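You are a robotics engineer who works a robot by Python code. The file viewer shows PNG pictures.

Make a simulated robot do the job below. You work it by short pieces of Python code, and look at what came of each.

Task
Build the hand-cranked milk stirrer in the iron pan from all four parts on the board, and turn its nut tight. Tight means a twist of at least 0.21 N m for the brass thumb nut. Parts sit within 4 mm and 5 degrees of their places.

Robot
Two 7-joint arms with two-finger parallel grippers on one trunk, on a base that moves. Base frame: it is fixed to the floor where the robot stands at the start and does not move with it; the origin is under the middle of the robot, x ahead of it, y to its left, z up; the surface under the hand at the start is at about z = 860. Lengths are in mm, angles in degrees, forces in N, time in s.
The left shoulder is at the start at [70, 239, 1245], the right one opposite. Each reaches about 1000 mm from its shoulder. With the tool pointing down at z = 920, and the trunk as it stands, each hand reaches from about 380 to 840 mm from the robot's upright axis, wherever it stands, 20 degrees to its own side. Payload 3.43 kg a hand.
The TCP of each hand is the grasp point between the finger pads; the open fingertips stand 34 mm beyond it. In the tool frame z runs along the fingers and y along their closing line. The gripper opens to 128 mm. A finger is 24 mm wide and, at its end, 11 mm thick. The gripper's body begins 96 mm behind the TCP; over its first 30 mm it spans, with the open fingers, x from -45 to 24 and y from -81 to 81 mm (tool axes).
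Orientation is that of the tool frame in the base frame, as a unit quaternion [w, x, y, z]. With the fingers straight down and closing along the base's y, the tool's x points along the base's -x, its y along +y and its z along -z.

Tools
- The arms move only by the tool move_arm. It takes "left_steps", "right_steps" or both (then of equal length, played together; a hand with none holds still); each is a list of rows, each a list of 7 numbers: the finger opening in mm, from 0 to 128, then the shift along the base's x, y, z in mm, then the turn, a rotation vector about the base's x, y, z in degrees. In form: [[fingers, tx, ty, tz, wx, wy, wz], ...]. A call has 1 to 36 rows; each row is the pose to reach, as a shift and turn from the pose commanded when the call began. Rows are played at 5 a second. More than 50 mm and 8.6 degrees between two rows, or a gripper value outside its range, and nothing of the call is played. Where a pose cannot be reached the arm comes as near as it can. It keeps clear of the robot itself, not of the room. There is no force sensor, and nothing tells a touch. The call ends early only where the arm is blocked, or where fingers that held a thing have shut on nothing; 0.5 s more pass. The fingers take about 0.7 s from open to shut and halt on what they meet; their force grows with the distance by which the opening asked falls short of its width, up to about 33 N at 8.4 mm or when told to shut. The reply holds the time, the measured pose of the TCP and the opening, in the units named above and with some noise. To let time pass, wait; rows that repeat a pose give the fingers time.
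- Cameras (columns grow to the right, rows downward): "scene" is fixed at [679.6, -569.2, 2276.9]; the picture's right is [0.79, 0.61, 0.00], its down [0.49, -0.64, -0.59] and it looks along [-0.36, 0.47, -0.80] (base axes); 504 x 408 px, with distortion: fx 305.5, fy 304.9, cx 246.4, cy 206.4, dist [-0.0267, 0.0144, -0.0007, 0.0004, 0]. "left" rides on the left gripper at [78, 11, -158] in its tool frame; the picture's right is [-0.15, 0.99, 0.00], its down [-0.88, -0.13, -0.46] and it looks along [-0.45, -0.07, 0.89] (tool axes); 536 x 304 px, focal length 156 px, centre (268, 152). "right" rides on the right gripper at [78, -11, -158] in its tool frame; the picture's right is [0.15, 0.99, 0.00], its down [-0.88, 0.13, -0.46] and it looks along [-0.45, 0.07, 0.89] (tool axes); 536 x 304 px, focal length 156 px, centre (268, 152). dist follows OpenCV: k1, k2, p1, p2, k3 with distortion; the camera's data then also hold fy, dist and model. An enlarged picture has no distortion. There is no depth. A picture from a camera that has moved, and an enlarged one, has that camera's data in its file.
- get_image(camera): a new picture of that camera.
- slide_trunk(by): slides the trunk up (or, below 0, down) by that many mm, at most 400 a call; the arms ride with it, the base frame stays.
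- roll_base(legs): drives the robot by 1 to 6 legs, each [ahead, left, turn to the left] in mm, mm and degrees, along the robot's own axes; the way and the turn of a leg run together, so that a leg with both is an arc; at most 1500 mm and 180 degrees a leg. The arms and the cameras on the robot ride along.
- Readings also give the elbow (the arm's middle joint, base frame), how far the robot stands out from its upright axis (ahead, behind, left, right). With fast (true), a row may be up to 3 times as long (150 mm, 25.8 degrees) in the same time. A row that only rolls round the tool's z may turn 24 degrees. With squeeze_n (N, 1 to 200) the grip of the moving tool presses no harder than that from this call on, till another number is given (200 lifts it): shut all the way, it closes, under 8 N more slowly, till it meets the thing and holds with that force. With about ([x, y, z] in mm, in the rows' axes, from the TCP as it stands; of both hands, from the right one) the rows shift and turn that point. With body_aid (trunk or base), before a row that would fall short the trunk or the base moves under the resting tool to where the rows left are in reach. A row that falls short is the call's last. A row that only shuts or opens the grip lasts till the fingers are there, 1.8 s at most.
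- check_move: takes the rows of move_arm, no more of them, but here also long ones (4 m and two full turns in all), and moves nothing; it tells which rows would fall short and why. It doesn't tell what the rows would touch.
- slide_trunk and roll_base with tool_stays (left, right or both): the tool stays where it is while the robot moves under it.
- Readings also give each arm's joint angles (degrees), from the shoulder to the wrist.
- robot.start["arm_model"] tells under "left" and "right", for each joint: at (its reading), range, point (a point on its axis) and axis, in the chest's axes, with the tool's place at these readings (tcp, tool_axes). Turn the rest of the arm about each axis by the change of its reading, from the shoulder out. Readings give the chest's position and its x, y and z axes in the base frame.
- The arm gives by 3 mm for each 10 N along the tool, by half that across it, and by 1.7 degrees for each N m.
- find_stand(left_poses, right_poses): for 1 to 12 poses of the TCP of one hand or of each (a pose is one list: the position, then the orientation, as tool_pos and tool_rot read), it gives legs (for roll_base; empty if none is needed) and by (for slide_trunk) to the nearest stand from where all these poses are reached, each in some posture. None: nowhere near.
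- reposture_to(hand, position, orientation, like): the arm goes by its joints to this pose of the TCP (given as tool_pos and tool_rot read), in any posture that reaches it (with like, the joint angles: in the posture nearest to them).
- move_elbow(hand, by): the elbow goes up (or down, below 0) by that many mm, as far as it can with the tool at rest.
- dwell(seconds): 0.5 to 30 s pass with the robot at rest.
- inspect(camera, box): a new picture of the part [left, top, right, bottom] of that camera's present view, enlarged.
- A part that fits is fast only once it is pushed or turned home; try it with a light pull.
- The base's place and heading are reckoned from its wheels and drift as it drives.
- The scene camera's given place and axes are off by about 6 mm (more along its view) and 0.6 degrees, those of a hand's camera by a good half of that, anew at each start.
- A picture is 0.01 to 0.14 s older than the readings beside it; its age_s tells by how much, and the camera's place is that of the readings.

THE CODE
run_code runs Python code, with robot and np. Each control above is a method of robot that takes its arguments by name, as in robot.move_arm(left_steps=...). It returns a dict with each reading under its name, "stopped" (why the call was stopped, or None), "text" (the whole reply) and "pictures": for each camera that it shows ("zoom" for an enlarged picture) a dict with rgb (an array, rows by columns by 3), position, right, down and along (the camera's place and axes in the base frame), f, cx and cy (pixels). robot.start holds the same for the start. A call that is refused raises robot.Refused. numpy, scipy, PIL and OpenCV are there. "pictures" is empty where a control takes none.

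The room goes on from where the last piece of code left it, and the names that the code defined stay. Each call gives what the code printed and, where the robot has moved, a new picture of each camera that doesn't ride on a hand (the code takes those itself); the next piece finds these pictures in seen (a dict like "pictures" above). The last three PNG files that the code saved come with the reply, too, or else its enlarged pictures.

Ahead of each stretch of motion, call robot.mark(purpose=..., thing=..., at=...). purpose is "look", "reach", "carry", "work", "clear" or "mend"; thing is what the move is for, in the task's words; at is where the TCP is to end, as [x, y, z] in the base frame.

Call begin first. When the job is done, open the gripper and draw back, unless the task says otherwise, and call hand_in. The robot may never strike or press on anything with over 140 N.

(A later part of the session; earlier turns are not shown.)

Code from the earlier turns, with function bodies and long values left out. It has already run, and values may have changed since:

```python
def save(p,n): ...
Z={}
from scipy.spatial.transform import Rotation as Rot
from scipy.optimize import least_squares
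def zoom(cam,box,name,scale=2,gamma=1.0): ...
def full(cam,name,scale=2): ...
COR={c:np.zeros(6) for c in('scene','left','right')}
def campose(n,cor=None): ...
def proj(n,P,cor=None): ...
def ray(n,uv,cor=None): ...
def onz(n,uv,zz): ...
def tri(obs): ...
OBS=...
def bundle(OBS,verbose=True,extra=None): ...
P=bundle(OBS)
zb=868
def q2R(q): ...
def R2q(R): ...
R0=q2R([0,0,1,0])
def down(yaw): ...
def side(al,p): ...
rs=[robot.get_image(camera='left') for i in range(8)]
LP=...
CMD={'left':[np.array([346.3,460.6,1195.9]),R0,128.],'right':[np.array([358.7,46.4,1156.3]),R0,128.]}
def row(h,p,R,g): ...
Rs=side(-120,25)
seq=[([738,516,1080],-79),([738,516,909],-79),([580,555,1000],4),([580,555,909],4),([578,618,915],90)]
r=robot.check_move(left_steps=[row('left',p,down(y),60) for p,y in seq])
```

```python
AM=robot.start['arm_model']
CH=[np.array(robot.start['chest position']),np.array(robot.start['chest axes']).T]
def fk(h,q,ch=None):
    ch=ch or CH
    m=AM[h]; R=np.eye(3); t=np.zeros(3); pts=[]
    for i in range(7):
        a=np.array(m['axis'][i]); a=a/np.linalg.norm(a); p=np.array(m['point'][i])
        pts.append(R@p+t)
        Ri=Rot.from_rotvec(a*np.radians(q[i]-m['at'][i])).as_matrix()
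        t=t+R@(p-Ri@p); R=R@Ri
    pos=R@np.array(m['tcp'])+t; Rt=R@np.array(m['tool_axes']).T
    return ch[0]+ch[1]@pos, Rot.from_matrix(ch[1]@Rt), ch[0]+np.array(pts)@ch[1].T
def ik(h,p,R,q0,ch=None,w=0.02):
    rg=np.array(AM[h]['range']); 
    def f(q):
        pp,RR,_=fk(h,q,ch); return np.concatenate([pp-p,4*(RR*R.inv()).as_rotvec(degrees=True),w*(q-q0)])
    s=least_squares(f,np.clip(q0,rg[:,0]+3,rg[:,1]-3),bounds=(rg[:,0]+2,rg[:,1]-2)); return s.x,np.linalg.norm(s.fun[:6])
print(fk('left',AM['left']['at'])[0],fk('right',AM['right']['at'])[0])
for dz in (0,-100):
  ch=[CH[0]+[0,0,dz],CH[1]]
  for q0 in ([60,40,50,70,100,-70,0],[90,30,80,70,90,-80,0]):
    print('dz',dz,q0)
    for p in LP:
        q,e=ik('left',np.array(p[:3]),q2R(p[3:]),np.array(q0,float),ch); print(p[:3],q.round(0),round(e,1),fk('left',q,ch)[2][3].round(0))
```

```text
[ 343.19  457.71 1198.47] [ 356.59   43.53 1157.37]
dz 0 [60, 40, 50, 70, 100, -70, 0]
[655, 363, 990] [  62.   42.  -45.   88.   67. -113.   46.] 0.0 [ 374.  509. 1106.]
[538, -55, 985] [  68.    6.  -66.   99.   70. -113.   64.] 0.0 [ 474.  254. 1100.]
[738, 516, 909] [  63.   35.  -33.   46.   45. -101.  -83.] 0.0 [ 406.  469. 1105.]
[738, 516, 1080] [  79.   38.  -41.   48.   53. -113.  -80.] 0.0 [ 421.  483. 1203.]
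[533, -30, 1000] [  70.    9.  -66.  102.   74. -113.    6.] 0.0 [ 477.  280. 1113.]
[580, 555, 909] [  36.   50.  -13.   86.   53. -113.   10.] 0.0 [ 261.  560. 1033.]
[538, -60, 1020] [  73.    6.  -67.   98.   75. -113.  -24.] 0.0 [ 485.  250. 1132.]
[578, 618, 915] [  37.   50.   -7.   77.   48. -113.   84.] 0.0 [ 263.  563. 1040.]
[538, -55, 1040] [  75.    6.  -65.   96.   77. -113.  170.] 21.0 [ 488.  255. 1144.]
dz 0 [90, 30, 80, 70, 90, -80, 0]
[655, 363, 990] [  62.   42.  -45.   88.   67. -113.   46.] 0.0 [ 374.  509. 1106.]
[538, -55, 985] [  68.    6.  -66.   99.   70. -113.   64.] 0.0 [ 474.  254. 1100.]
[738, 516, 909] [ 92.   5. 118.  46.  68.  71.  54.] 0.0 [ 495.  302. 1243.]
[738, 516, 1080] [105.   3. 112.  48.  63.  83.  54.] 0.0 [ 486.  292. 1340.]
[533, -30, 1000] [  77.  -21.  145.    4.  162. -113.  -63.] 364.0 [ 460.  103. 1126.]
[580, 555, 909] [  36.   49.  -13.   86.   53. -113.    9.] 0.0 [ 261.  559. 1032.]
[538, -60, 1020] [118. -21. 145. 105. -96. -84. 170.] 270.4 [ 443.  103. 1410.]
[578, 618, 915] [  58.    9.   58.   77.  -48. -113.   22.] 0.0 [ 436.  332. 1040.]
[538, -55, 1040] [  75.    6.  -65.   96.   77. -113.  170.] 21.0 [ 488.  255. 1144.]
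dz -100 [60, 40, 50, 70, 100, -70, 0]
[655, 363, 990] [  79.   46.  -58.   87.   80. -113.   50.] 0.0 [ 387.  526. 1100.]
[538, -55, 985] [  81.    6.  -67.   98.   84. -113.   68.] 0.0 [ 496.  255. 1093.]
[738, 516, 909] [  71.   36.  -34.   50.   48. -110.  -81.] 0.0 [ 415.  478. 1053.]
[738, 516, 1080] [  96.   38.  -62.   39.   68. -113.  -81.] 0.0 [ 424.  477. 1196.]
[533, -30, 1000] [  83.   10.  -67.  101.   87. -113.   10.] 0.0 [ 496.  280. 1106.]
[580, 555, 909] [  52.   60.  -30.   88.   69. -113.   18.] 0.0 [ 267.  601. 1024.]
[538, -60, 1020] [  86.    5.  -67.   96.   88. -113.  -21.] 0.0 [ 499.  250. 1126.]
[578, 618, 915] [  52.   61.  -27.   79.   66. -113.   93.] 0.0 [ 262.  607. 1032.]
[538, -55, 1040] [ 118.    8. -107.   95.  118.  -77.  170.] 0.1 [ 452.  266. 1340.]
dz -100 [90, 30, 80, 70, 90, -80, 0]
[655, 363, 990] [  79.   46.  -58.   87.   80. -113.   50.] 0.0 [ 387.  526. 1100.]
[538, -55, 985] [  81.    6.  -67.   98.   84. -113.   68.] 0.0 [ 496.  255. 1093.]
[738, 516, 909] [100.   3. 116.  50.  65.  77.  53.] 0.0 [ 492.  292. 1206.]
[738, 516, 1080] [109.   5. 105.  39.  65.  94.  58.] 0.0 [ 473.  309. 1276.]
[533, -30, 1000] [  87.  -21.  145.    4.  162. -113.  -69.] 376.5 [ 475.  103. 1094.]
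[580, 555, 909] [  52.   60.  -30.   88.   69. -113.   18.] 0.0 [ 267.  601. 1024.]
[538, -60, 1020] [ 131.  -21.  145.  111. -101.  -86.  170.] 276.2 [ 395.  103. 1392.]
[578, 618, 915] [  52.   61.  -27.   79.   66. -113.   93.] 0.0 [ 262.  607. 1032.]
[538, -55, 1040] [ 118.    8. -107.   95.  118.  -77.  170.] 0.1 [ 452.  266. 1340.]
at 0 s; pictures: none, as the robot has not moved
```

```python
pre=np.array([585,375,1100.]); 
q0=np.array(AM['left']['at'])
for like in ([100,50,-85,90,95,-90,45],[115,50,-100,90,105,-90,45],[85,55,-70,90,85,-100,45]):
    q,e=ik('left',pre,down(13),np.array(like,float)); print(q.round(0),e,fk('left',q)[2][3])
    for s in np.linspace(0,1,6):
        p,R,pts=fk('left',q0+(q-q0)*s); print('  ',p.round(0),(R*R0.inv()).as_rotvec(degrees=True).round(0),pts[3].round(0))
for al,pt,pos in ((-120,25,[430,-240,1070]),(-110,25,[455,-275,1060]),(-130,20,[390,-230,1050])):
    r=robot.check_move(right_steps=[row('right',pos,side(al,pt),60),row('right',[500,-155,1030],side(-110,30),60)]); print(r['text'])
    q,e=ik('right',np.array(pos,float),side(al,pt),np.array(AM['right']['at'])); print(q.round(0),e,fk('right',q)[2][3:6])
```

```text
[ 99.  58. -89. 101.  97. -98.  57.] 0.0026008612440968823 [ 323.23  583.53 1287.33]
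   [ 343.  458. 1198.] [ 0. -0.  0.] [  58.  638. 1404.]
   [ 368.  483. 1157.] [-9. -2. 10.] [  60.  662. 1320.]
   [ 412.  475. 1112.] [-16.  -0.  14.] [ 103.  667. 1252.]
   [ 470.  442. 1083.] [-17.   2.  14.] [ 176.  655. 1220.]
   [ 529.  401. 1077.] [-11.   3.  13.] [ 257.  626. 1232.]
   [ 585.  375. 1100.] [-0.  0. 13.] [ 323.  584. 1287.]
[ 111.   57. -106.  101.  102.  -90.   56.] 0.002926301866410494 [ 316.48  580.52 1329.89]
   [ 343.  458. 1198.] [ 0. -0.  0.] [  58.  638. 1404.]
   [ 368.  478. 1151.] [-11.  -1.  10.] [  58.  662. 1317.]
   [ 416.  460. 1104.] [-19.   0.  14.] [ 106.  667. 1250.]
   [ 475.  419. 1075.] [-20.   3.  13.] [ 183.  653. 1226.]
   [ 532.  381. 1072.] [-13.   4.  12.] [ 262.  623. 1255.]
   [ 585.  375. 1100.] [-0.  0. 13.] [ 316.  581. 1330.]
[  86.   56.  -70.  101.   91. -107.   58.] 0.0024732636587471023 [ 333.05  578.72 1239.05]
   [ 343.  458. 1198.] [ 0. -0.  0.] [  58.  638. 1404.]
   [ 369.  487. 1161.] [-7. -2.  9.] [  63.  662. 1321.]
   [ 411.  487. 1120.] [-12.  -1.  14.] [ 105.  667. 1251.]
   [ 467.  461. 1090.] [-13.   1.  15.] [ 175.  654. 1209.]
   [ 527.  419. 1082.] [-9.  2. 14.] [ 257.  624. 1205.]
   [ 585.  375. 1100.] [-0.  0. 13.] [ 333.  579. 1239.]
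every row is in reach
[ 115.   91. -131.  142.  -79.   17.  -26.] 0.2961432143370266 [[  97.3  -668.68 1233.73]
 [ 186.25 -604.6  1208.21]
 [ 323.29 -425.44 1169.64]]
every row is in reach
[ 116.   88. -132.  128.  -37.   29.  -72.] 0.008679979165112046 [[ 115.55 -667.28 1242.54]
 [ 214.54 -622.98 1212.41]
 [ 381.81 -475.95 1159.79]]
right hand would fall short: row 1, 2 (row 1: joint 4 at its end (1 is at the shoulder); short by 169.0 mm and 80.0 degrees; another posture of the arm reaches the last pose; with body_aid the robot looks for a place from which the rows are in reach)
[  87.   93. -119.  142.    4.    4. -119.] 40.53804318027873 [[  73.39 -669.38 1229.13]
 [ 155.3  -609.28 1180.67]
 [ 285.48 -436.42 1106.25]]
at 0 s; pictures: scene
```

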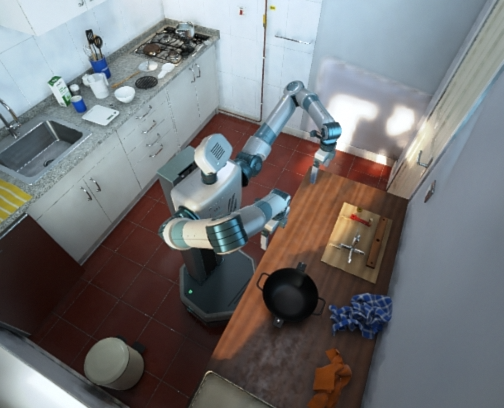

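```python
LAST={}
def note(r):
    global CH
    LAST.update({k:v for k,v in r.items() if k!='pictures'})
    if 'chest position' in r: CH=[np.array(r['chest position']),np.array(r['chest axes']).T]
robot.mark(purpose='reach',thing='paddle shaft of the stirrer',at=[655,363,990])
r=robot.reposture_to(hand='left',position=pre.tolist(),orientation=R2q(down(13)),like=[105,57,-97,101,100,-94,57]); note(r); print(r['text'])
CMD['left']=[pre.copy(),down(13),128.]
full('left','l1')
def zat(cam,Pw,w,name,gamma=1.0,scale=2):
    r=robot.get_image(camera=cam); z=dict(r['pictures'][cam]); z['scale']=1; z['cam']=cam
    u,v=proj(z,Pw); H,W=z['rgb'].shape[:2]; h=w*H/W
    l=min(max(u-w/2,0),W-w); t=min(max(v-h/2,0),H-h)
    return zoom(cam,[l,t,l+w,t+h],name,gamma=gamma,scale=scale)
zat('left',[655,363,990],90,'l1a')
zat('left',[700,480,890],220,'l1b')
```

```text
time_s: 5.6
left_tool_pos: [584.5, 375.6, 1101.2]
left_tool_rot: [-0.001, -0.114, 0.994, -0.004]
left_grip_width: 128.2
left_joint angles: [102.6, 58.0, -93.0, 102.3, 98.2, -95.7, 57.5]
left_elbow: [315.5, 587.9, 1298.6]
right_tool_pos: [358.3, 46.3, 1156.5]
right_tool_rot: [-0.001, 0.001, 1.0, -0.001]
right_grip_width: 128.0
right_joint angles: [138.3, 5.6, -110.0, 123.3, -50.8, 57.3, -83.1]
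right_elbow: [364.8, -251.1, 1559.3]
trunk travel left (down, up): [-725.0, 215.0]
robot x, y, heading: [-0.3, 0.7, -0.1]
stands out: [640.0, 299.0, 663.0, 331.0]
chest position: [3.5, 2.4, 1246.0]
chest axes: [[1.0, 0.0, -0.0036], [0.0, 1.0, -0.0017], [0.0036, 0.0017, 1.0]]
at 6 s; pictures: scene, l1.png, l1a.png, l1b.png
```

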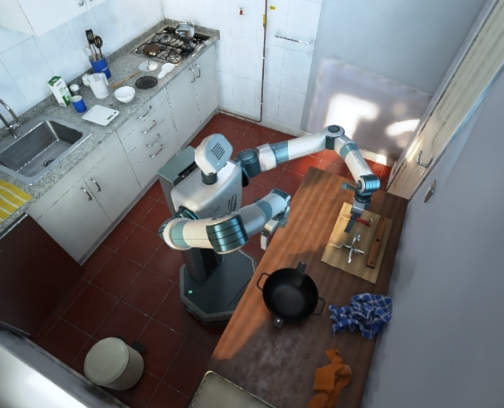

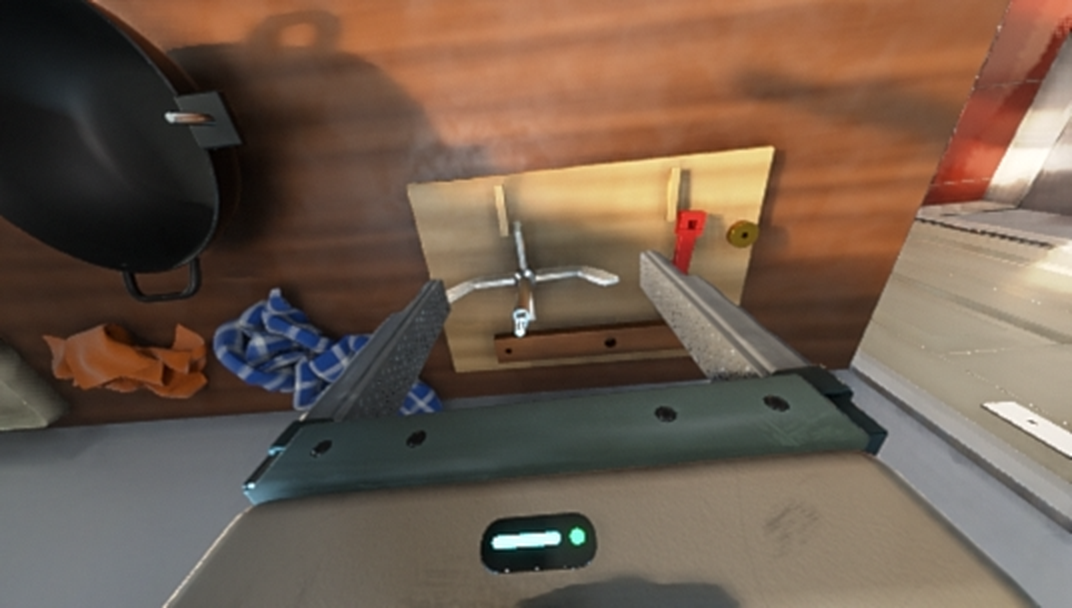

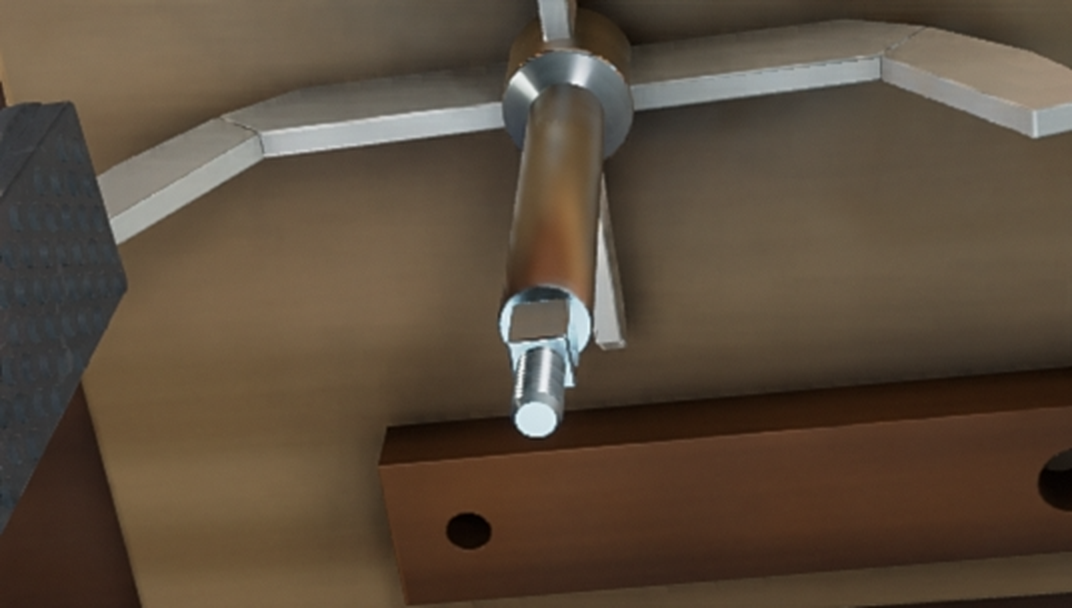

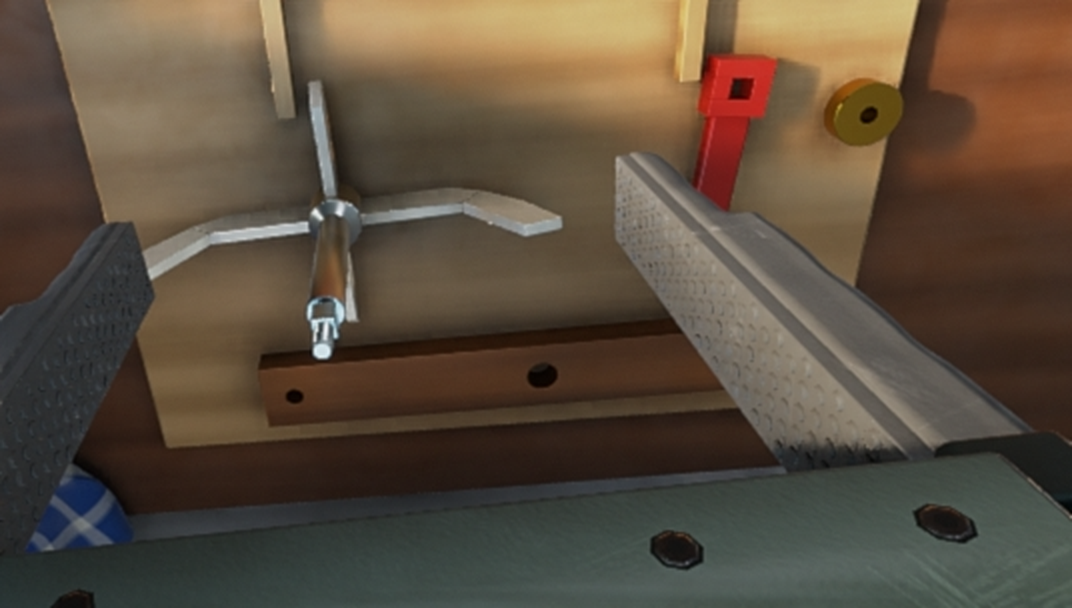

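```python
zat('left',P['pinLbase'],90,'l1c')
zat('left',[575,575,890],90,'l1d')
zat('left',[755,420,888],90,'l1e')
```

```text
at 6 s; pictures: l1c.png, l1d.png, l1e.png
```

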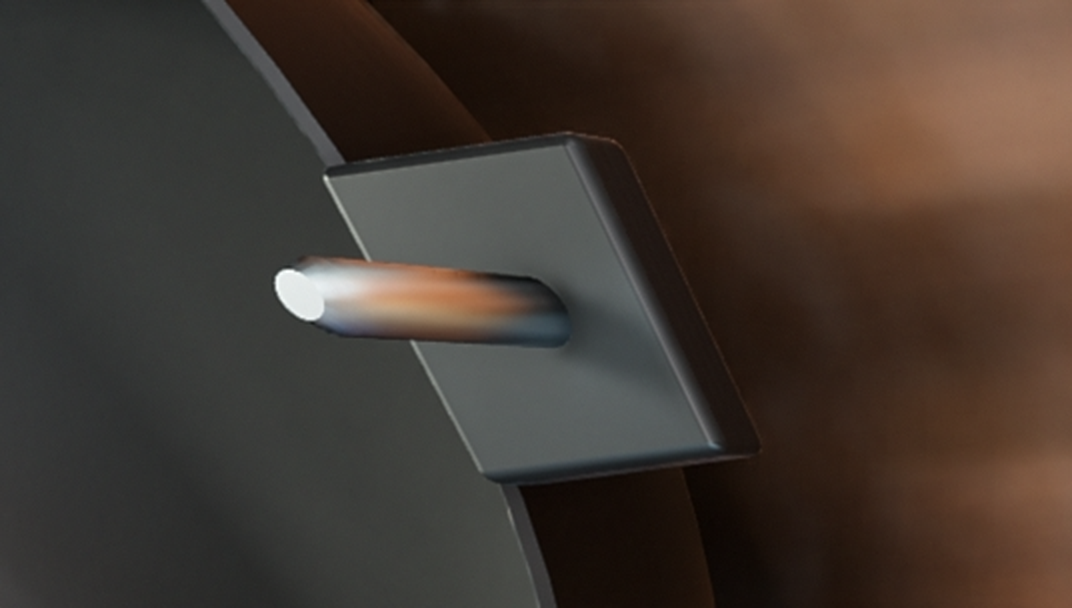

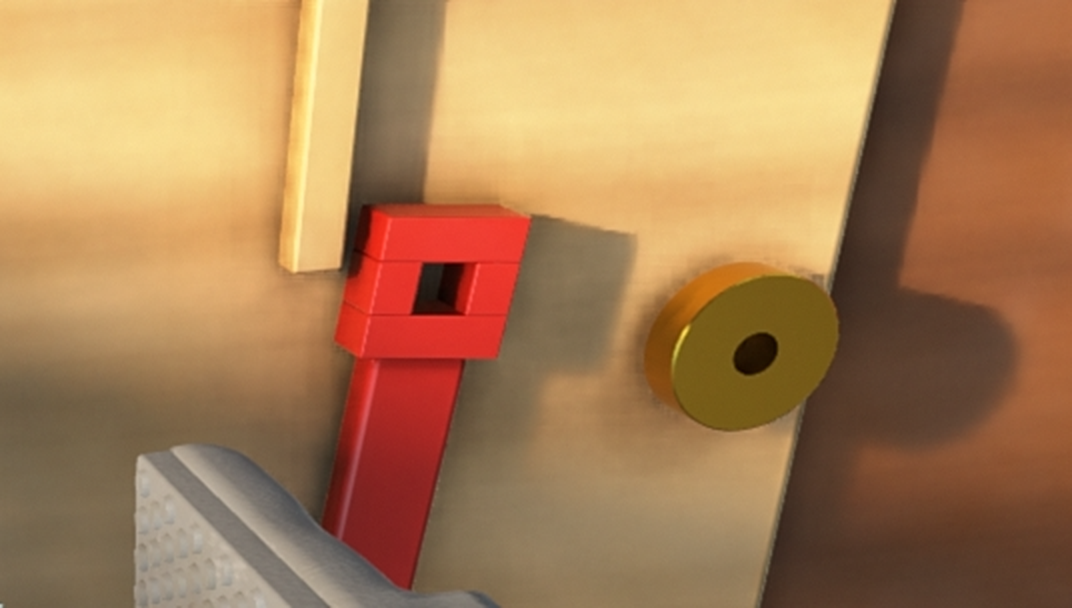

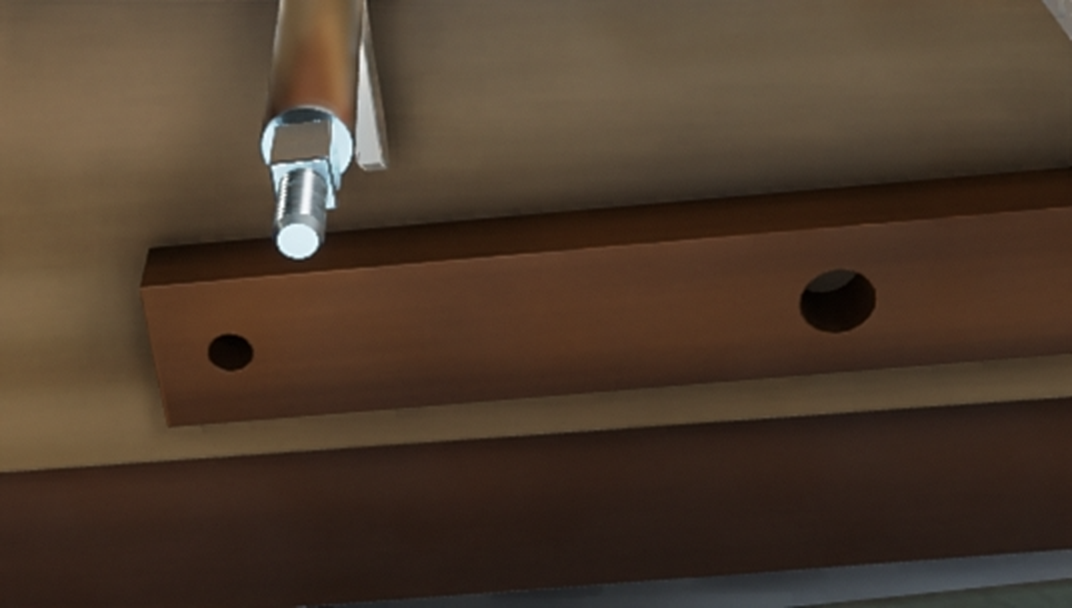

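```python
def mount(h):
    s=1 if h=='left' else -1; a=np.radians(8.5)*s; t=np.radians(27.1)
    right=np.array([-np.sin(a),np.cos(a),0]); along=np.array([-np.sin(t)*np.cos(a),-np.sin(t)*np.sin(a),np.cos(t)])
    return np.array([78.2,11*s,-158.]),np.array([right,np.cross(along,right),along]).T
def toolpose(n):
    z=Z[n+'.png'] if isinstance(n,str) else n
    R=np.array([z['right'],z['down'],z['along']]).T; U,_,Vt=np.linalg.svd(R); R=U@Vt
    o=z['position']
    g=GC.get(gk(z))
    if g is not None: o=o+R@g[:3]; R=R@Rot.from_rotvec(np.radians(g[3:])).as_matrix()
    t,M=mount(z['cam']); Rt=R@M.T; return o-Rt@t,Rt
GC={}
def gk(z): return (z['cam'],)+tuple(np.round(z['position'],1))
def campose(n,cor=None):
    z=Z[n+'.png'] if isinstance(n,str) else n
    if '_R' not in z:
        R=np.array([z['right'],z['down'],z['along']]).T; U,_,Vt=np.linalg.svd(R); z['_R']=U@Vt; z['_g']=gk(z)
    c=(cor or COR)[z['cam']]; g=(cor or GC).get(z['_g'])
    if g is not None: c=c+g
    R=z['_R']
    return z['position']+R@c[:3], R@Rot.from_rotvec(np.radians(c[3:])).as_matrix(), z
def projtool(n,Pt,cor=None):
    z=Z[n+'.png']; t,M=mount(z['cam']); c=(cor or COR)[z['cam']]
    q=(np.asarray(Pt,float)-t-M@c[:3])@(M@Rot.from_rotvec(np.radians(c[3:])).as_matrix())
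    return np.stack([z['cx']+z['f']*q[...,0]/q[...,2], z['cy']+z['f']*q[...,1]/q[...,2]],-1)*z['scale']
for n in ('b2','c1','l1'):
    p,R=toolpose(n); print(n,p,np.round(R2q(Rot.from_matrix(R)),4).tolist())
FING=[('b2',1,-1,128.2,(136,99)),('b2',-1,-1,128.2,(168,203)),('b2',1,1,128.2,(810,9)),('b2',-1,1,128.2,(809,121)),
('l1a',1,-1,128.2,(74,103)),('l1a',-1,-1,128.2,(127,285)),('l1d',1,1,128.2,(137,457)),('l1b',-1,1,128.2,(616,238)),
('c1',1,-1,128.0,(372,88)),('c1',-1,-1,128.0,(374,199)),('c1',1,1,128.0,(1034,176)),('c1',-1,1,128.0,(1004,276)),('c2',-1,1,128.0,(119,24))]
def bundle(OBS,show=None,extra=None):
    names=list(OBS); cams=['scene','left','right']
    groups=sorted({gk(Z[n+'.png']) for k in names for n in OBS[k] if Z[n+'.png']['cam']!='scene'})
    keys=cams+groups; nk=6*len(keys)
    x0=np.concatenate([COR[c] for c in cams]+[GC.get(g,np.zeros(6)) for g in groups]+[tri(OBS[k]) for k in names]+[[12,34]])
    sig={'scene':np.array([4,4,8,.4,.4,.4]),'left':np.array([2,2,3.5,.25,.25,.25]),'right':np.array([2,2,3.5,.25,.25,.25])}
    for g in groups: sig[g]=np.array([.35,.35,.35,.08,.08,.08])
    def un(x): return {c:x[6*i:6*i+6] for i,c in enumerate(keys)},{k:x[nk+3*i:nk+3+3*i] for i,k in enumerate(names)}
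    def res(x):
        cor,P=un(x); r=[cor[c]/sig[c] for c in keys]; cp={}
        for k in names:
            for n,uv in OBS[k].items():
                if n not in cp: cp[n]=campose(n,cor)
                o,R,z=cp[n]; q=(P[k]-o)@R
                r.append((np.array([z['cx']+z['f']*q[0]/q[2],z['cy']+z['f']*q[1]/q[2]])*z['scale']-uv)/1.3)
        for n,sx,sy,w,uv in FING: r.append((projtool(n,[sx*x[-2],sy*w/2,x[-1]],cor)-uv)/3)
        r.append([(x[-2]-12)/2,(x[-1]-34)/0.7])
        if extra: r.append(extra(cor,P))
        return np.concatenate(r)
    s=least_squares(res,x0,loss='soft_l1',f_scale=2,max_nfev=25); cor,P=un(s.x)
    sd=np.sqrt(np.diag(np.linalg.inv(s.jac.T@s.jac)))
    for c in cams: COR[c]=cor[c]
    for g in groups: GC[g]=cor[g]
    print('cost',s.cost,'finger',s.x[-2:],[np.round(projtool(n,[sx*s.x[-2],sy*w/2,s.x[-1]])-uv).tolist() for n,sx,sy,w,uv in FING] if show is None else '')
    for i,c in enumerate(keys): print(c if i<3 else c[0],cor[c],'+-',sd[6*i:6*i+6] if i<3 else '')
    for i,k in enumerate(names):
        e={n:np.round(proj(n,P[k])-uv,1).tolist() for n,uv in OBS[k].items()}
        if show is None or k in show or max(np.abs(list(e.values())).ravel())>3.5: print(k,P[k],'+-',sd[nk+3*i:nk+3+3*i],e)
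    return P
def add(k,**kw): OBS.setdefault(k,{}).update(kw)
add('pinLtop',l1c=(300,294)); add('nut',l1d=(756,353.5)); add('sq',l1d=(443.5,289)); add('hubA',l1d=(530,216)); add('hubB',l1d=(497,358))
add('top0',c3=(600,338),l1a=(537,418)); add('brC',a3=(475,382),a1=(918.5,297.5),l1e=(838,300.5)); add('brR',a3=(390,689.5),a1=(817,667.5),l1e=(230.5,352.5),l1a=(468.5,531))
add('brc1',a1=(735,692),l1e=(140,287)); add('brc2',a1=(871,746),l1e=(168,427)); add('brc1b',a1=(719,714),l1e=(149,248))
add('sh0',c3=(545,425),l1a=(545,325)); add('bladeL',l1b=(560,218)); add('bNL',l1=(773,146)); add('bNR',l1=(408,186))
for k in('lugL1','lugL2','lugR1','lugR2','bladeN','bladeL','knob'): OBS.pop(k)
def extra(cor,P): return np.array([(P['pinLtop'][2]-P['pinRtop'][2])/.3,(P['brC'][2]-P['brR'][2])/.3,(np.linalg.norm(P['pinLtop']-P['pinRtop'])-2*np.linalg.norm(P['brC']-P['brR']))/.3])
P=bundle(OBS,extra=extra)
```

```text
b2 [ 346.29  460.12 1195.9 ] [-0.0, -0.0003, 1.0, -0.0004]
c1 [ 358.18   46.15 1156.09] [-0.0001, -0.0, 1.0, 0.0001]
l1 [ 585.37  375.09 1101.11] [0.0006, -0.114, 0.9935, -0.0033]
cost 25.772642493943742 finger [11.38 33.65] [[2.0, 0.0], [1.0, -1.0], [-0.0, 0.0], [-0.0, -0.0], [-2.0, 1.0], [-0.0, -0.0], [0.0, -0.0], [-1.0, -0.0], [1.0, -1.0], [0.0, -1.0], [1.0, -0.0], [-1.0, 2.0], [-1.0, -0.0]]
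scene [ 2.63 -4.79 -6.36 -0.39  0.13  0.03] +- [2.93 3.37 3.31 0.12 0.11 0.14]
left [-3.45 -3.26  1.96 -0.09  0.11 -0.37] +- [0.51 0.56 0.79 0.12 0.12 0.09]
right [-1.07 -0.8  10.05  0.03 -0.13  0.42] +- [0.56 0.71 1.   0.17 0.13 0.13]
left [ 0.14  0.06 -0.01 -0.06  0.04 -0.04] +- 
left [-0.14 -0.15  0.01  0.05 -0.01  0.01] +- 
right [-0.01  0.03  0.01 -0.01 -0.01  0.01] +- 
nut [579.69 617.02 888.06] +- [0.92 1.04 1.71] {'a2': [0.5, -0.2], 'b2': [0.4, 1.0], 'c2': [-0.5, -0.0], 'l1d': [-0.1, -0.7]}
sq [573.43 553.26 884.77] +- [0.87 0.85 1.61] {'a2': [-0.7, 1.1], 'b2': [0.3, 1.0], 'c2': [0.0, 0.2], 'l1d': [0.6, -0.1]}
bNL [485.13 627.05 863.91] +- [0.91 1.57 2.13] {'a2': [-0.3, 1.0], 'c2': [0.6, 0.0], 'l1': [1.2, 0.7]}
bNR [562.28 214.13 865.67] +- [0.98 0.83 1.69] {'b1': [0.2, 0.7], 'c1': [0.4, -0.9], 'c2': [0.5, 0.5], 'l1': [-1.3, -0.2]}
pinLtop [511.22  86.73 983.93] +- [0.8  0.65 1.15] {'b1': [0.2, 1.2], 'b3': [0.1, -0.9], 'c1': [0.3, -1.1], 'l1c': [-0.0, 0.2]}
pinLbase [511.67  86.42 951.82] +- [0.92 0.7  1.28] {'b1': [-0.3, -0.6], 'b3': [0.5, -1.2], 'c1': [-1.0, 1.4]}
pinRtop [ 568.22 -199.3   983.72] +- [1.31 1.16 1.21] {'b1': [-0.0, -0.9], 'b3': [-0.4, 1.5]}
pinRbase [ 569.46 -200.69  952.14] +- [1.33 1.25 1.44] {'b1': [-0.4, -0.1], 'b3': [0.3, 0.4]}
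hubA [558.82 566.24 883.48] +- [0.87 0.89 1.65] {'a2': [-1.5, -0.7], 'b2': [-0.8, -0.3], 'c2': [0.4, -1.9], 'l1d': [0.1, 2.2]}
hubB [585.94 568.25 884.45] +- [0.9  0.9  1.63] {'a2': [0.9, -0.6], 'b2': [-0.3, -0.6], 'c2': [-0.5, 0.6], 'l1d': [-0.2, -0.5]}
strip1 [550.27 327.7  876.05] +- [0.87 0.78 1.47] {'a1': [-0.4, 0.1], 'b2': [0.5, 0.5]}
strip2 [514.08 524.37 877.32] +- [0.84 0.88 1.6 ] {'a2': [-0.4, -0.0], 'b2': [0.4, -0.6], 'c2': [-0.3, 1.0]}
top0 [ 658.07  362.2  1014.83] +- [0.76 0.54 1.15] {'c3': [0.9, -0.3], 'l1a': [-0.5, -0.8]}
brC [744.77 489.24 887.4 ] +- [1.02 0.87 1.32] {'a3': [-0.2, 0.3], 'a1': [0.5, -0.5], 'l1e': [0.2, -0.2]}
brR [773.13 346.21 887.43] +- [1.05 0.84 1.3 ] {'a3': [-0.0, 0.6], 'a1': [0.0, -0.3], 'l1e': [-0.2, -0.1], 'l1a': [-0.0, 0.0]}
brc1 [756.79 323.83 886.4 ] +- [1.05 0.85 1.34] {'a1': [0.5, -0.2], 'l1e': [-0.2, -0.4]}
brc2 [797.17 331.86 887.2 ] +- [1.11 0.91 1.36] {'a1': [0.2, -0.1], 'l1e': [-0.1, -0.2]}
brc1b [756.64 324.04 869.9 ] +- [1.07 0.87 1.37] {'a1': [-0.7, 0.2], 'l1e': [0.3, 0.5]}
sh0 [657.52 362.1  987.24] +- [0.77 0.56 1.17] {'c3': [0.0, -0.0], 'l1a': [-0.0, -0.0]}
at 6 s; pictures: none, as the robot has not moved
```

```python
from scipy.spatial.transform import Slerp
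def curve(pts,rad=60):
    pts=[np.asarray(p,float) for p in pts]; out=[pts[0]]
    for i in range(1,len(pts)-1):
        a,b,c=pts[i-1],pts[i],pts[i+1]; la,lc=np.linalg.norm(a-b),np.linalg.norm(c-b)
        ra=min(rad,la*(0.9 if i==1 else .5)); rc=min(rad,lc*(0.9 if i==len(pts)-2 else .5))
        s=b+(a-b)*ra/la; e=b+(c-b)*rc/lc
        out+=[(1-t)**2*s+2*t*(1-t)*b+t*t*e for t in np.linspace(0,1,15)]
    out.append(pts[-1]); out=np.array(out); L=np.r_[0,np.cumsum(np.linalg.norm(np.diff(out,axis=0),axis=1))]
    return out,L
def ease(t,a=0.25):
    v=1/(1-a); t=np.asarray(t,float)
    return np.where(t<a,v*t*t/(2*a),np.where(t>1-a,1-v*(1-t)**2/(2*a),v*(t-a/2)))
def plan(h,pts,R=None,g=None,n=None,step=38,rstep=7.8,rad=60,rwin=(0,1),gwin=(0,1)):
    p0,Ra,g0=CMD[h]; R=Ra if R is None else R; g=g0 if g is None else g
    c,L=curve([p0]+list(pts),rad); rv=(R*Ra.inv()).as_rotvec(); ang=np.degrees(np.linalg.norm(rv))
    if n is None: n=int(max(2,np.ceil(max(L[-1]/step,ang/rstep/(rwin[1]-rwin[0]))/0.75)))
    out=[]
    for s in ease(np.arange(1,n+1)/n):
        p=np.array([np.interp(s*L[-1],L,c[:,k]) for k in range(3)])
        sr=np.clip((s-rwin[0])/(rwin[1]-rwin[0]),0,1); sg=np.clip((s-gwin[0])/(gwin[1]-gwin[0]),0,1)
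        out.append((p,Rot.from_rotvec(rv*sr)*Ra,g0+(g-g0)*sg))
    return out
def kw(left,right):
    k={}
    if left: k['left_steps']=[row('left',*x) for x in left]
    if right: k['right_steps']=[row('right',*x) for x in right]
    return k
def chk(left=None,right=None): print(robot.check_move(**kw(left,right))['text'])
def stat(r,hs=('left','right')):
    for h in hs:
        print(h,'pos',r[h+'_tool_pos'],'err',np.array(r[h+'_tool_pos'])-CMD[h][0],'rot err',(q2R(r[h+'_tool_rot'])*CMD[h][1].inv()).as_rotvec(degrees=True),'grip',r[h+'_grip_width'],'q',r[h+'_joint angles'])
def go(left=None,right=None,**k):
    r=robot.move_arm(**kw(left,right),**k); note(r)
    for h,x in(('left',left),('right',right)):
        if x: CMD[h]=[np.array(x[-1][0],float),x[-1][1],float(x[-1][2])]
    if r['stopped']: print('STOPPED',r['text'])
    print('t',r['time_s'],'trunk',r['trunk travel left (down, up)']); stat(r,[h for h,x in(('left',left),('right',right)) if x])
    return r
ang=lambda v: np.degrees(np.arctan2(v[1],v[0]))
print('blade dir',ang(onz('l1a',(881,78),893)-onz('l1a',(263,156),893)),'square',ang(onz('l1a',(568,337),1000)-onz('l1a',(509,344),1000)),np.linalg.norm(onz('l1a',(568,337),1000)-onz('l1a',(509,344),1000)))
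print('shaft dia',np.linalg.norm(onz('l1a',(500,325),987)-onz('l1a',(591,325),987)))
RS=(np.array([465,-275,1060.]),side(-108,25))
pr=plan('right',[[400,-180,1150],RS[0]],RS[1],70,rad=150); print(len(pr))
pl=plan('left',[[657.8,362.2,1060],[657.8,362.2,985]],down(13),44,n=len(pr),rad=60)
chk(pl,pr)
chk(None,pr+[(np.array([565,-190,1045.]),side(-78,30),60),(np.array([561,-160,1030.]),side(-78,30),60)])
chk(pl+[(np.array(p),down(y),20) for p,y in [([657,362,1120],13),([540,-56,1120],13),([540,-56,982],13),([540,-56,1100],13),([738,516,1050],-79),([738,516,905],-79),([738,516,1080],-79),([535,-30,1080],-79),([535,-30,990],-79)]],pr+[pr[-1]]*9)
```

```text
blade dir 102.9253761130568 square 102.9796180465468 9.488452490049067
shaft dia 15.113437966080971
21
every row is in reach
every row is in reach
every row is in reach
at 6 s; pictures: scene
```

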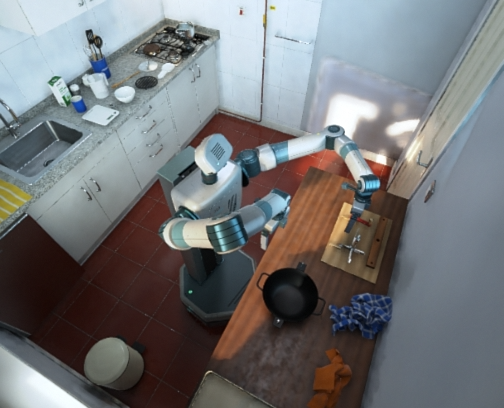

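```python
pl=plan('left',[[657.8,362.2,1060],[657.8,362.2,980]],down(13),40,n=len(pr),rad=60)
robot.mark(purpose='reach',thing='paddle shaft of the stirrer',at=[657.8,362.2,980])
r=go(pl,pr)
zat('left',[657.7,362.2,985],90,'l2a')
full('right','r2')
full('left','l2')
print(proj('l2a',P['top0']),proj('l2a',P['sh0']))
```

```text
t 11.4 trunk [-725.0, 215.0]
left pos [658.6, 361.8, 979.5] err [ 0.8 -0.4 -0.5] rot err [ 0.21  0.14 -0.14] grip 38.9 q [91.7, 49.7, -96.8, 88.4, 91.1, -84.7, 51.5]
right pos [462.8, -276.3, 1060.5] err [-2.2 -1.3  0.5] rot err [-0.25  0.07  0.08] grip 71.6 q [109.6, 87.0, -125.1, 126.4, -35.3, 32.3, -74.2]
[547.19 490.79] [538.78 313.67]
at 11 s; pictures: scene, l2a.png, r2.png, l2.png
```

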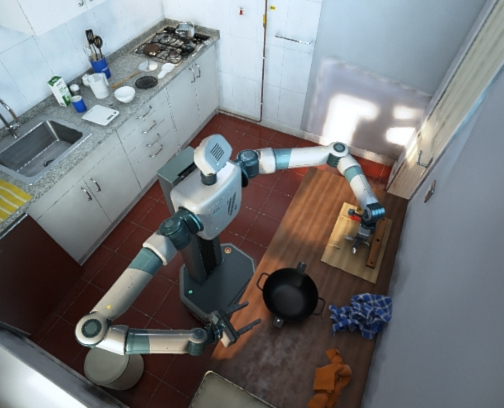

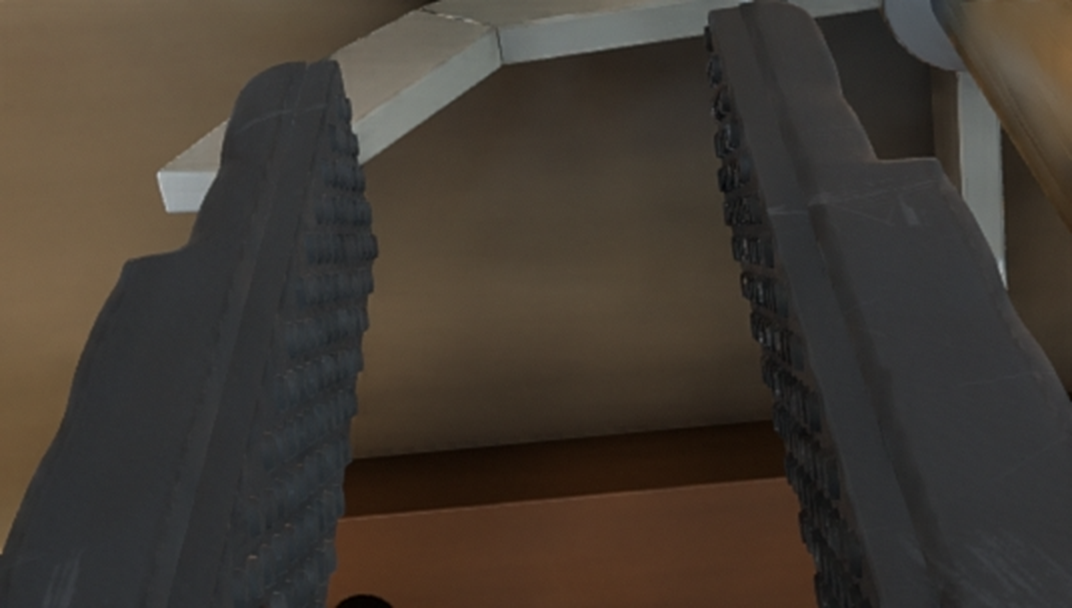

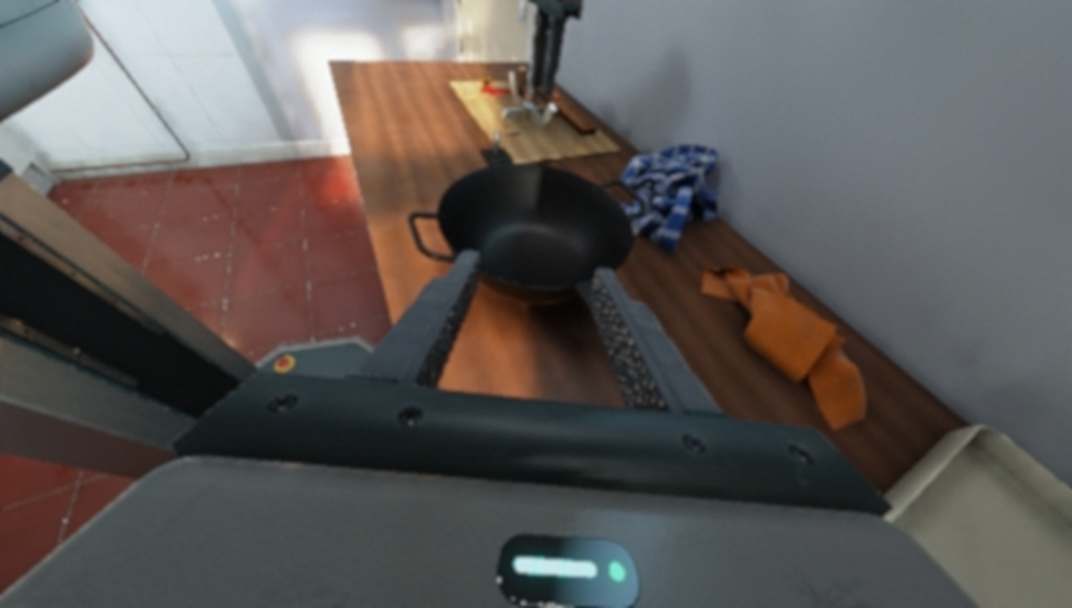

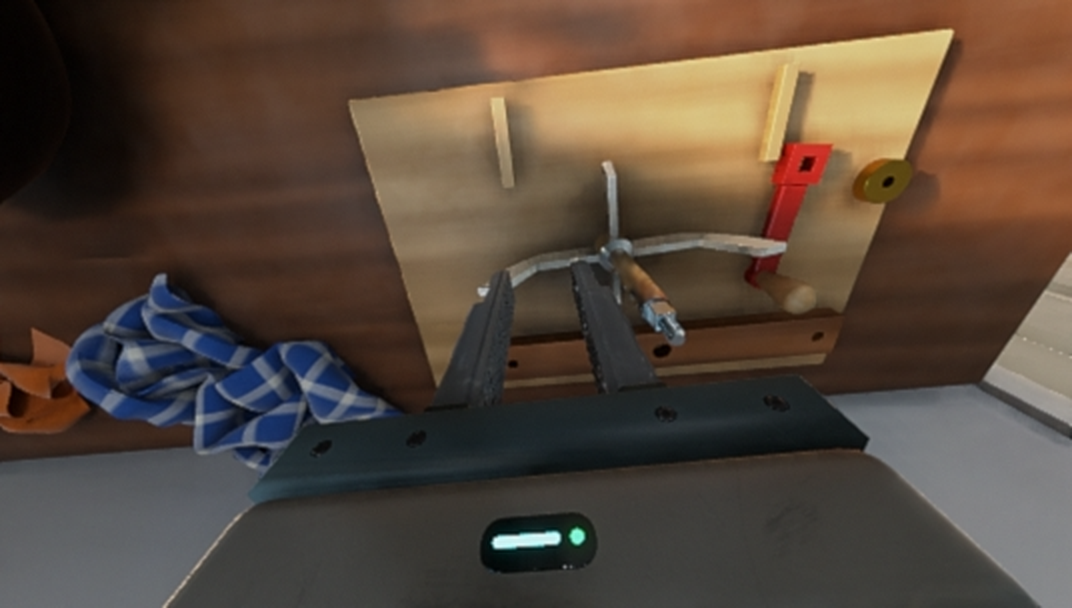

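```python
for x in pl: print(x[0],round(x[2]))
for k in ('nut','sq','brC','brR','bNL','bNR','strip1'): print(k,proj('l2',P[k]))
zoom('left',[270,110,380,180],'l2b')
zoom('scene',[325,205,395,270],'s2a')
zoom('right',[215,20,305,80],'r2a')
```

```text
[ 585.8   374.86 1099.56] 127
[ 588.2   374.44 1098.24] 126
[ 592.21  373.73 1096.04] 123
[ 597.81  372.75 1092.96] 119
[ 605.02  371.48 1089.  ] 115
[ 613.24  370.04 1084.14] 109
[ 621.07  368.66 1078.59] 104
[ 628.4   367.37 1072.36] 98
[ 635.12  366.19 1065.46] 92
[ 641.1   365.14 1057.89] 87
[ 646.13  364.25 1049.65] 81
[ 650.29  363.52 1040.91] 76
[ 653.53  362.95 1031.79] 70
[ 655.74  362.56 1022.35] 64
[ 657.11  362.32 1012.74] 59
[ 657.7   362.22 1003.11] 53
[657.8  362.2  994.79] 49
[657.8  362.2  988.32] 45
[657.8 362.2 983.7] 42
[657.8  362.2  980.92] 41
[657.8 362.2 980. ] 40
nut [890.74 181.56]
sq [808.94 164.28]
brC [662.54 351.32]
brR [513.42 365.14]
bNL [952.42  30.07]
bNR [348.75 103.55]
strip1 [504.13  97.71]
at 11 s; pictures: l2b.png, s2a.png, r2a.png
```

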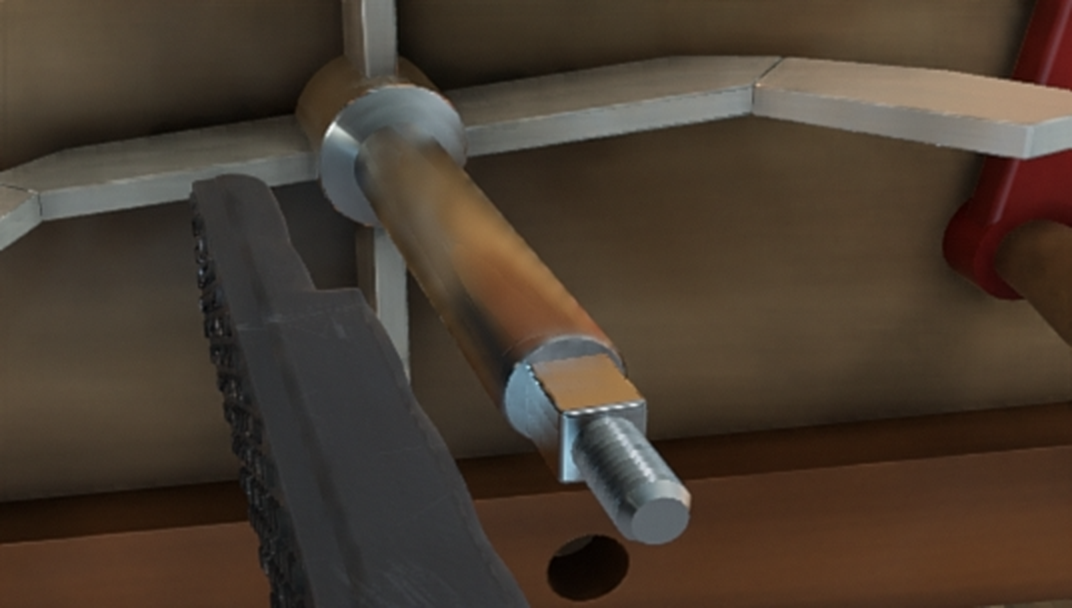

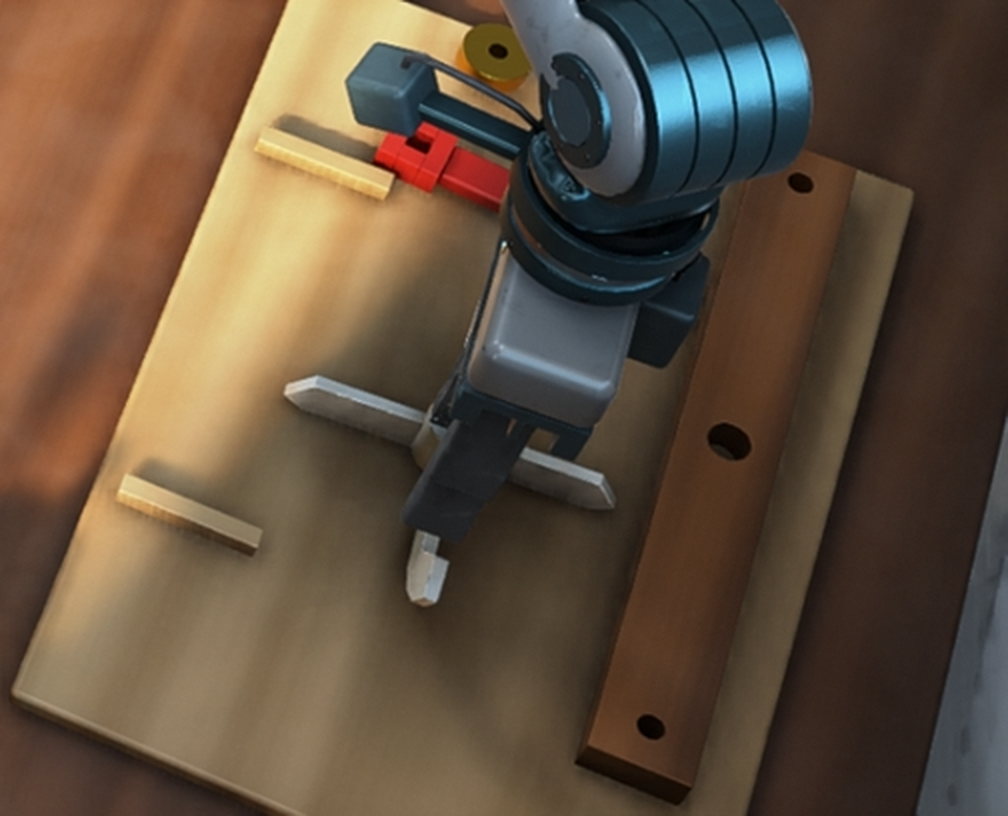

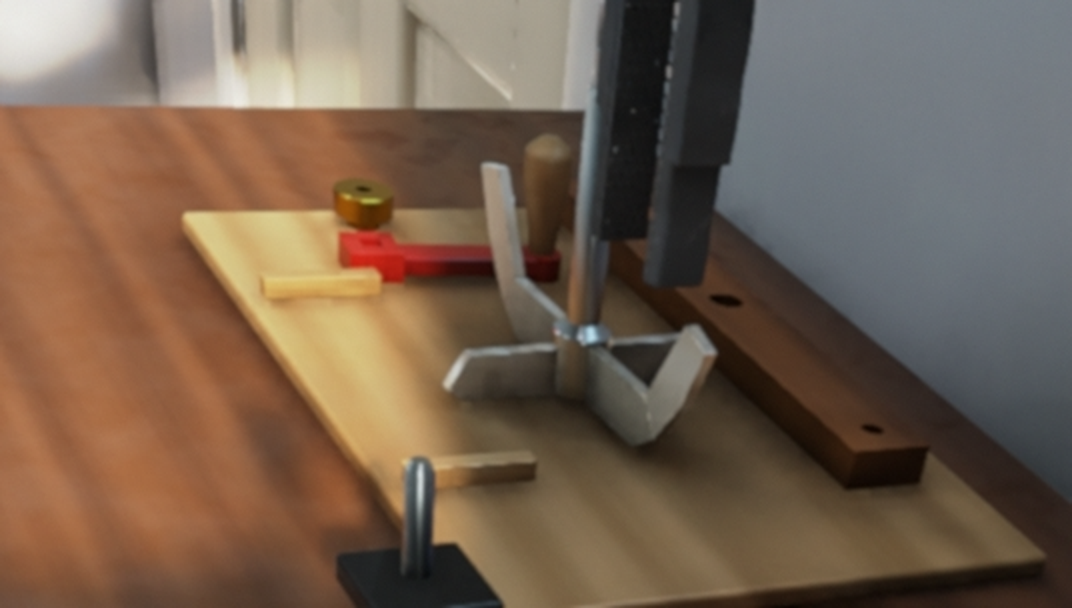

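```python
print(onz('l2b',(660,521),1014.8),onz('l2b',(568,386),987.2))
print('blade dir',ang(onz('l2b',(753,113),893)-onz('l2b',(42,220),893)),'sq',ang(onz('l2b',(646,402),1000)-onz('l2b',(561,413),1000)))
zat('left',[575,580,886],110,'l2c')
zat('left',[700,600,886],110,'l2d')
zoom('scene',[255,258,330,333],'s2b')
```

```text
[ 651.73  423.97 1014.8 ] [650.21 423.44 987.2 ]
blade dir 103.83448077222798 sq 103.32260851528385
at 11 s; pictures: l2c.png, l2d.png, s2b.png
```

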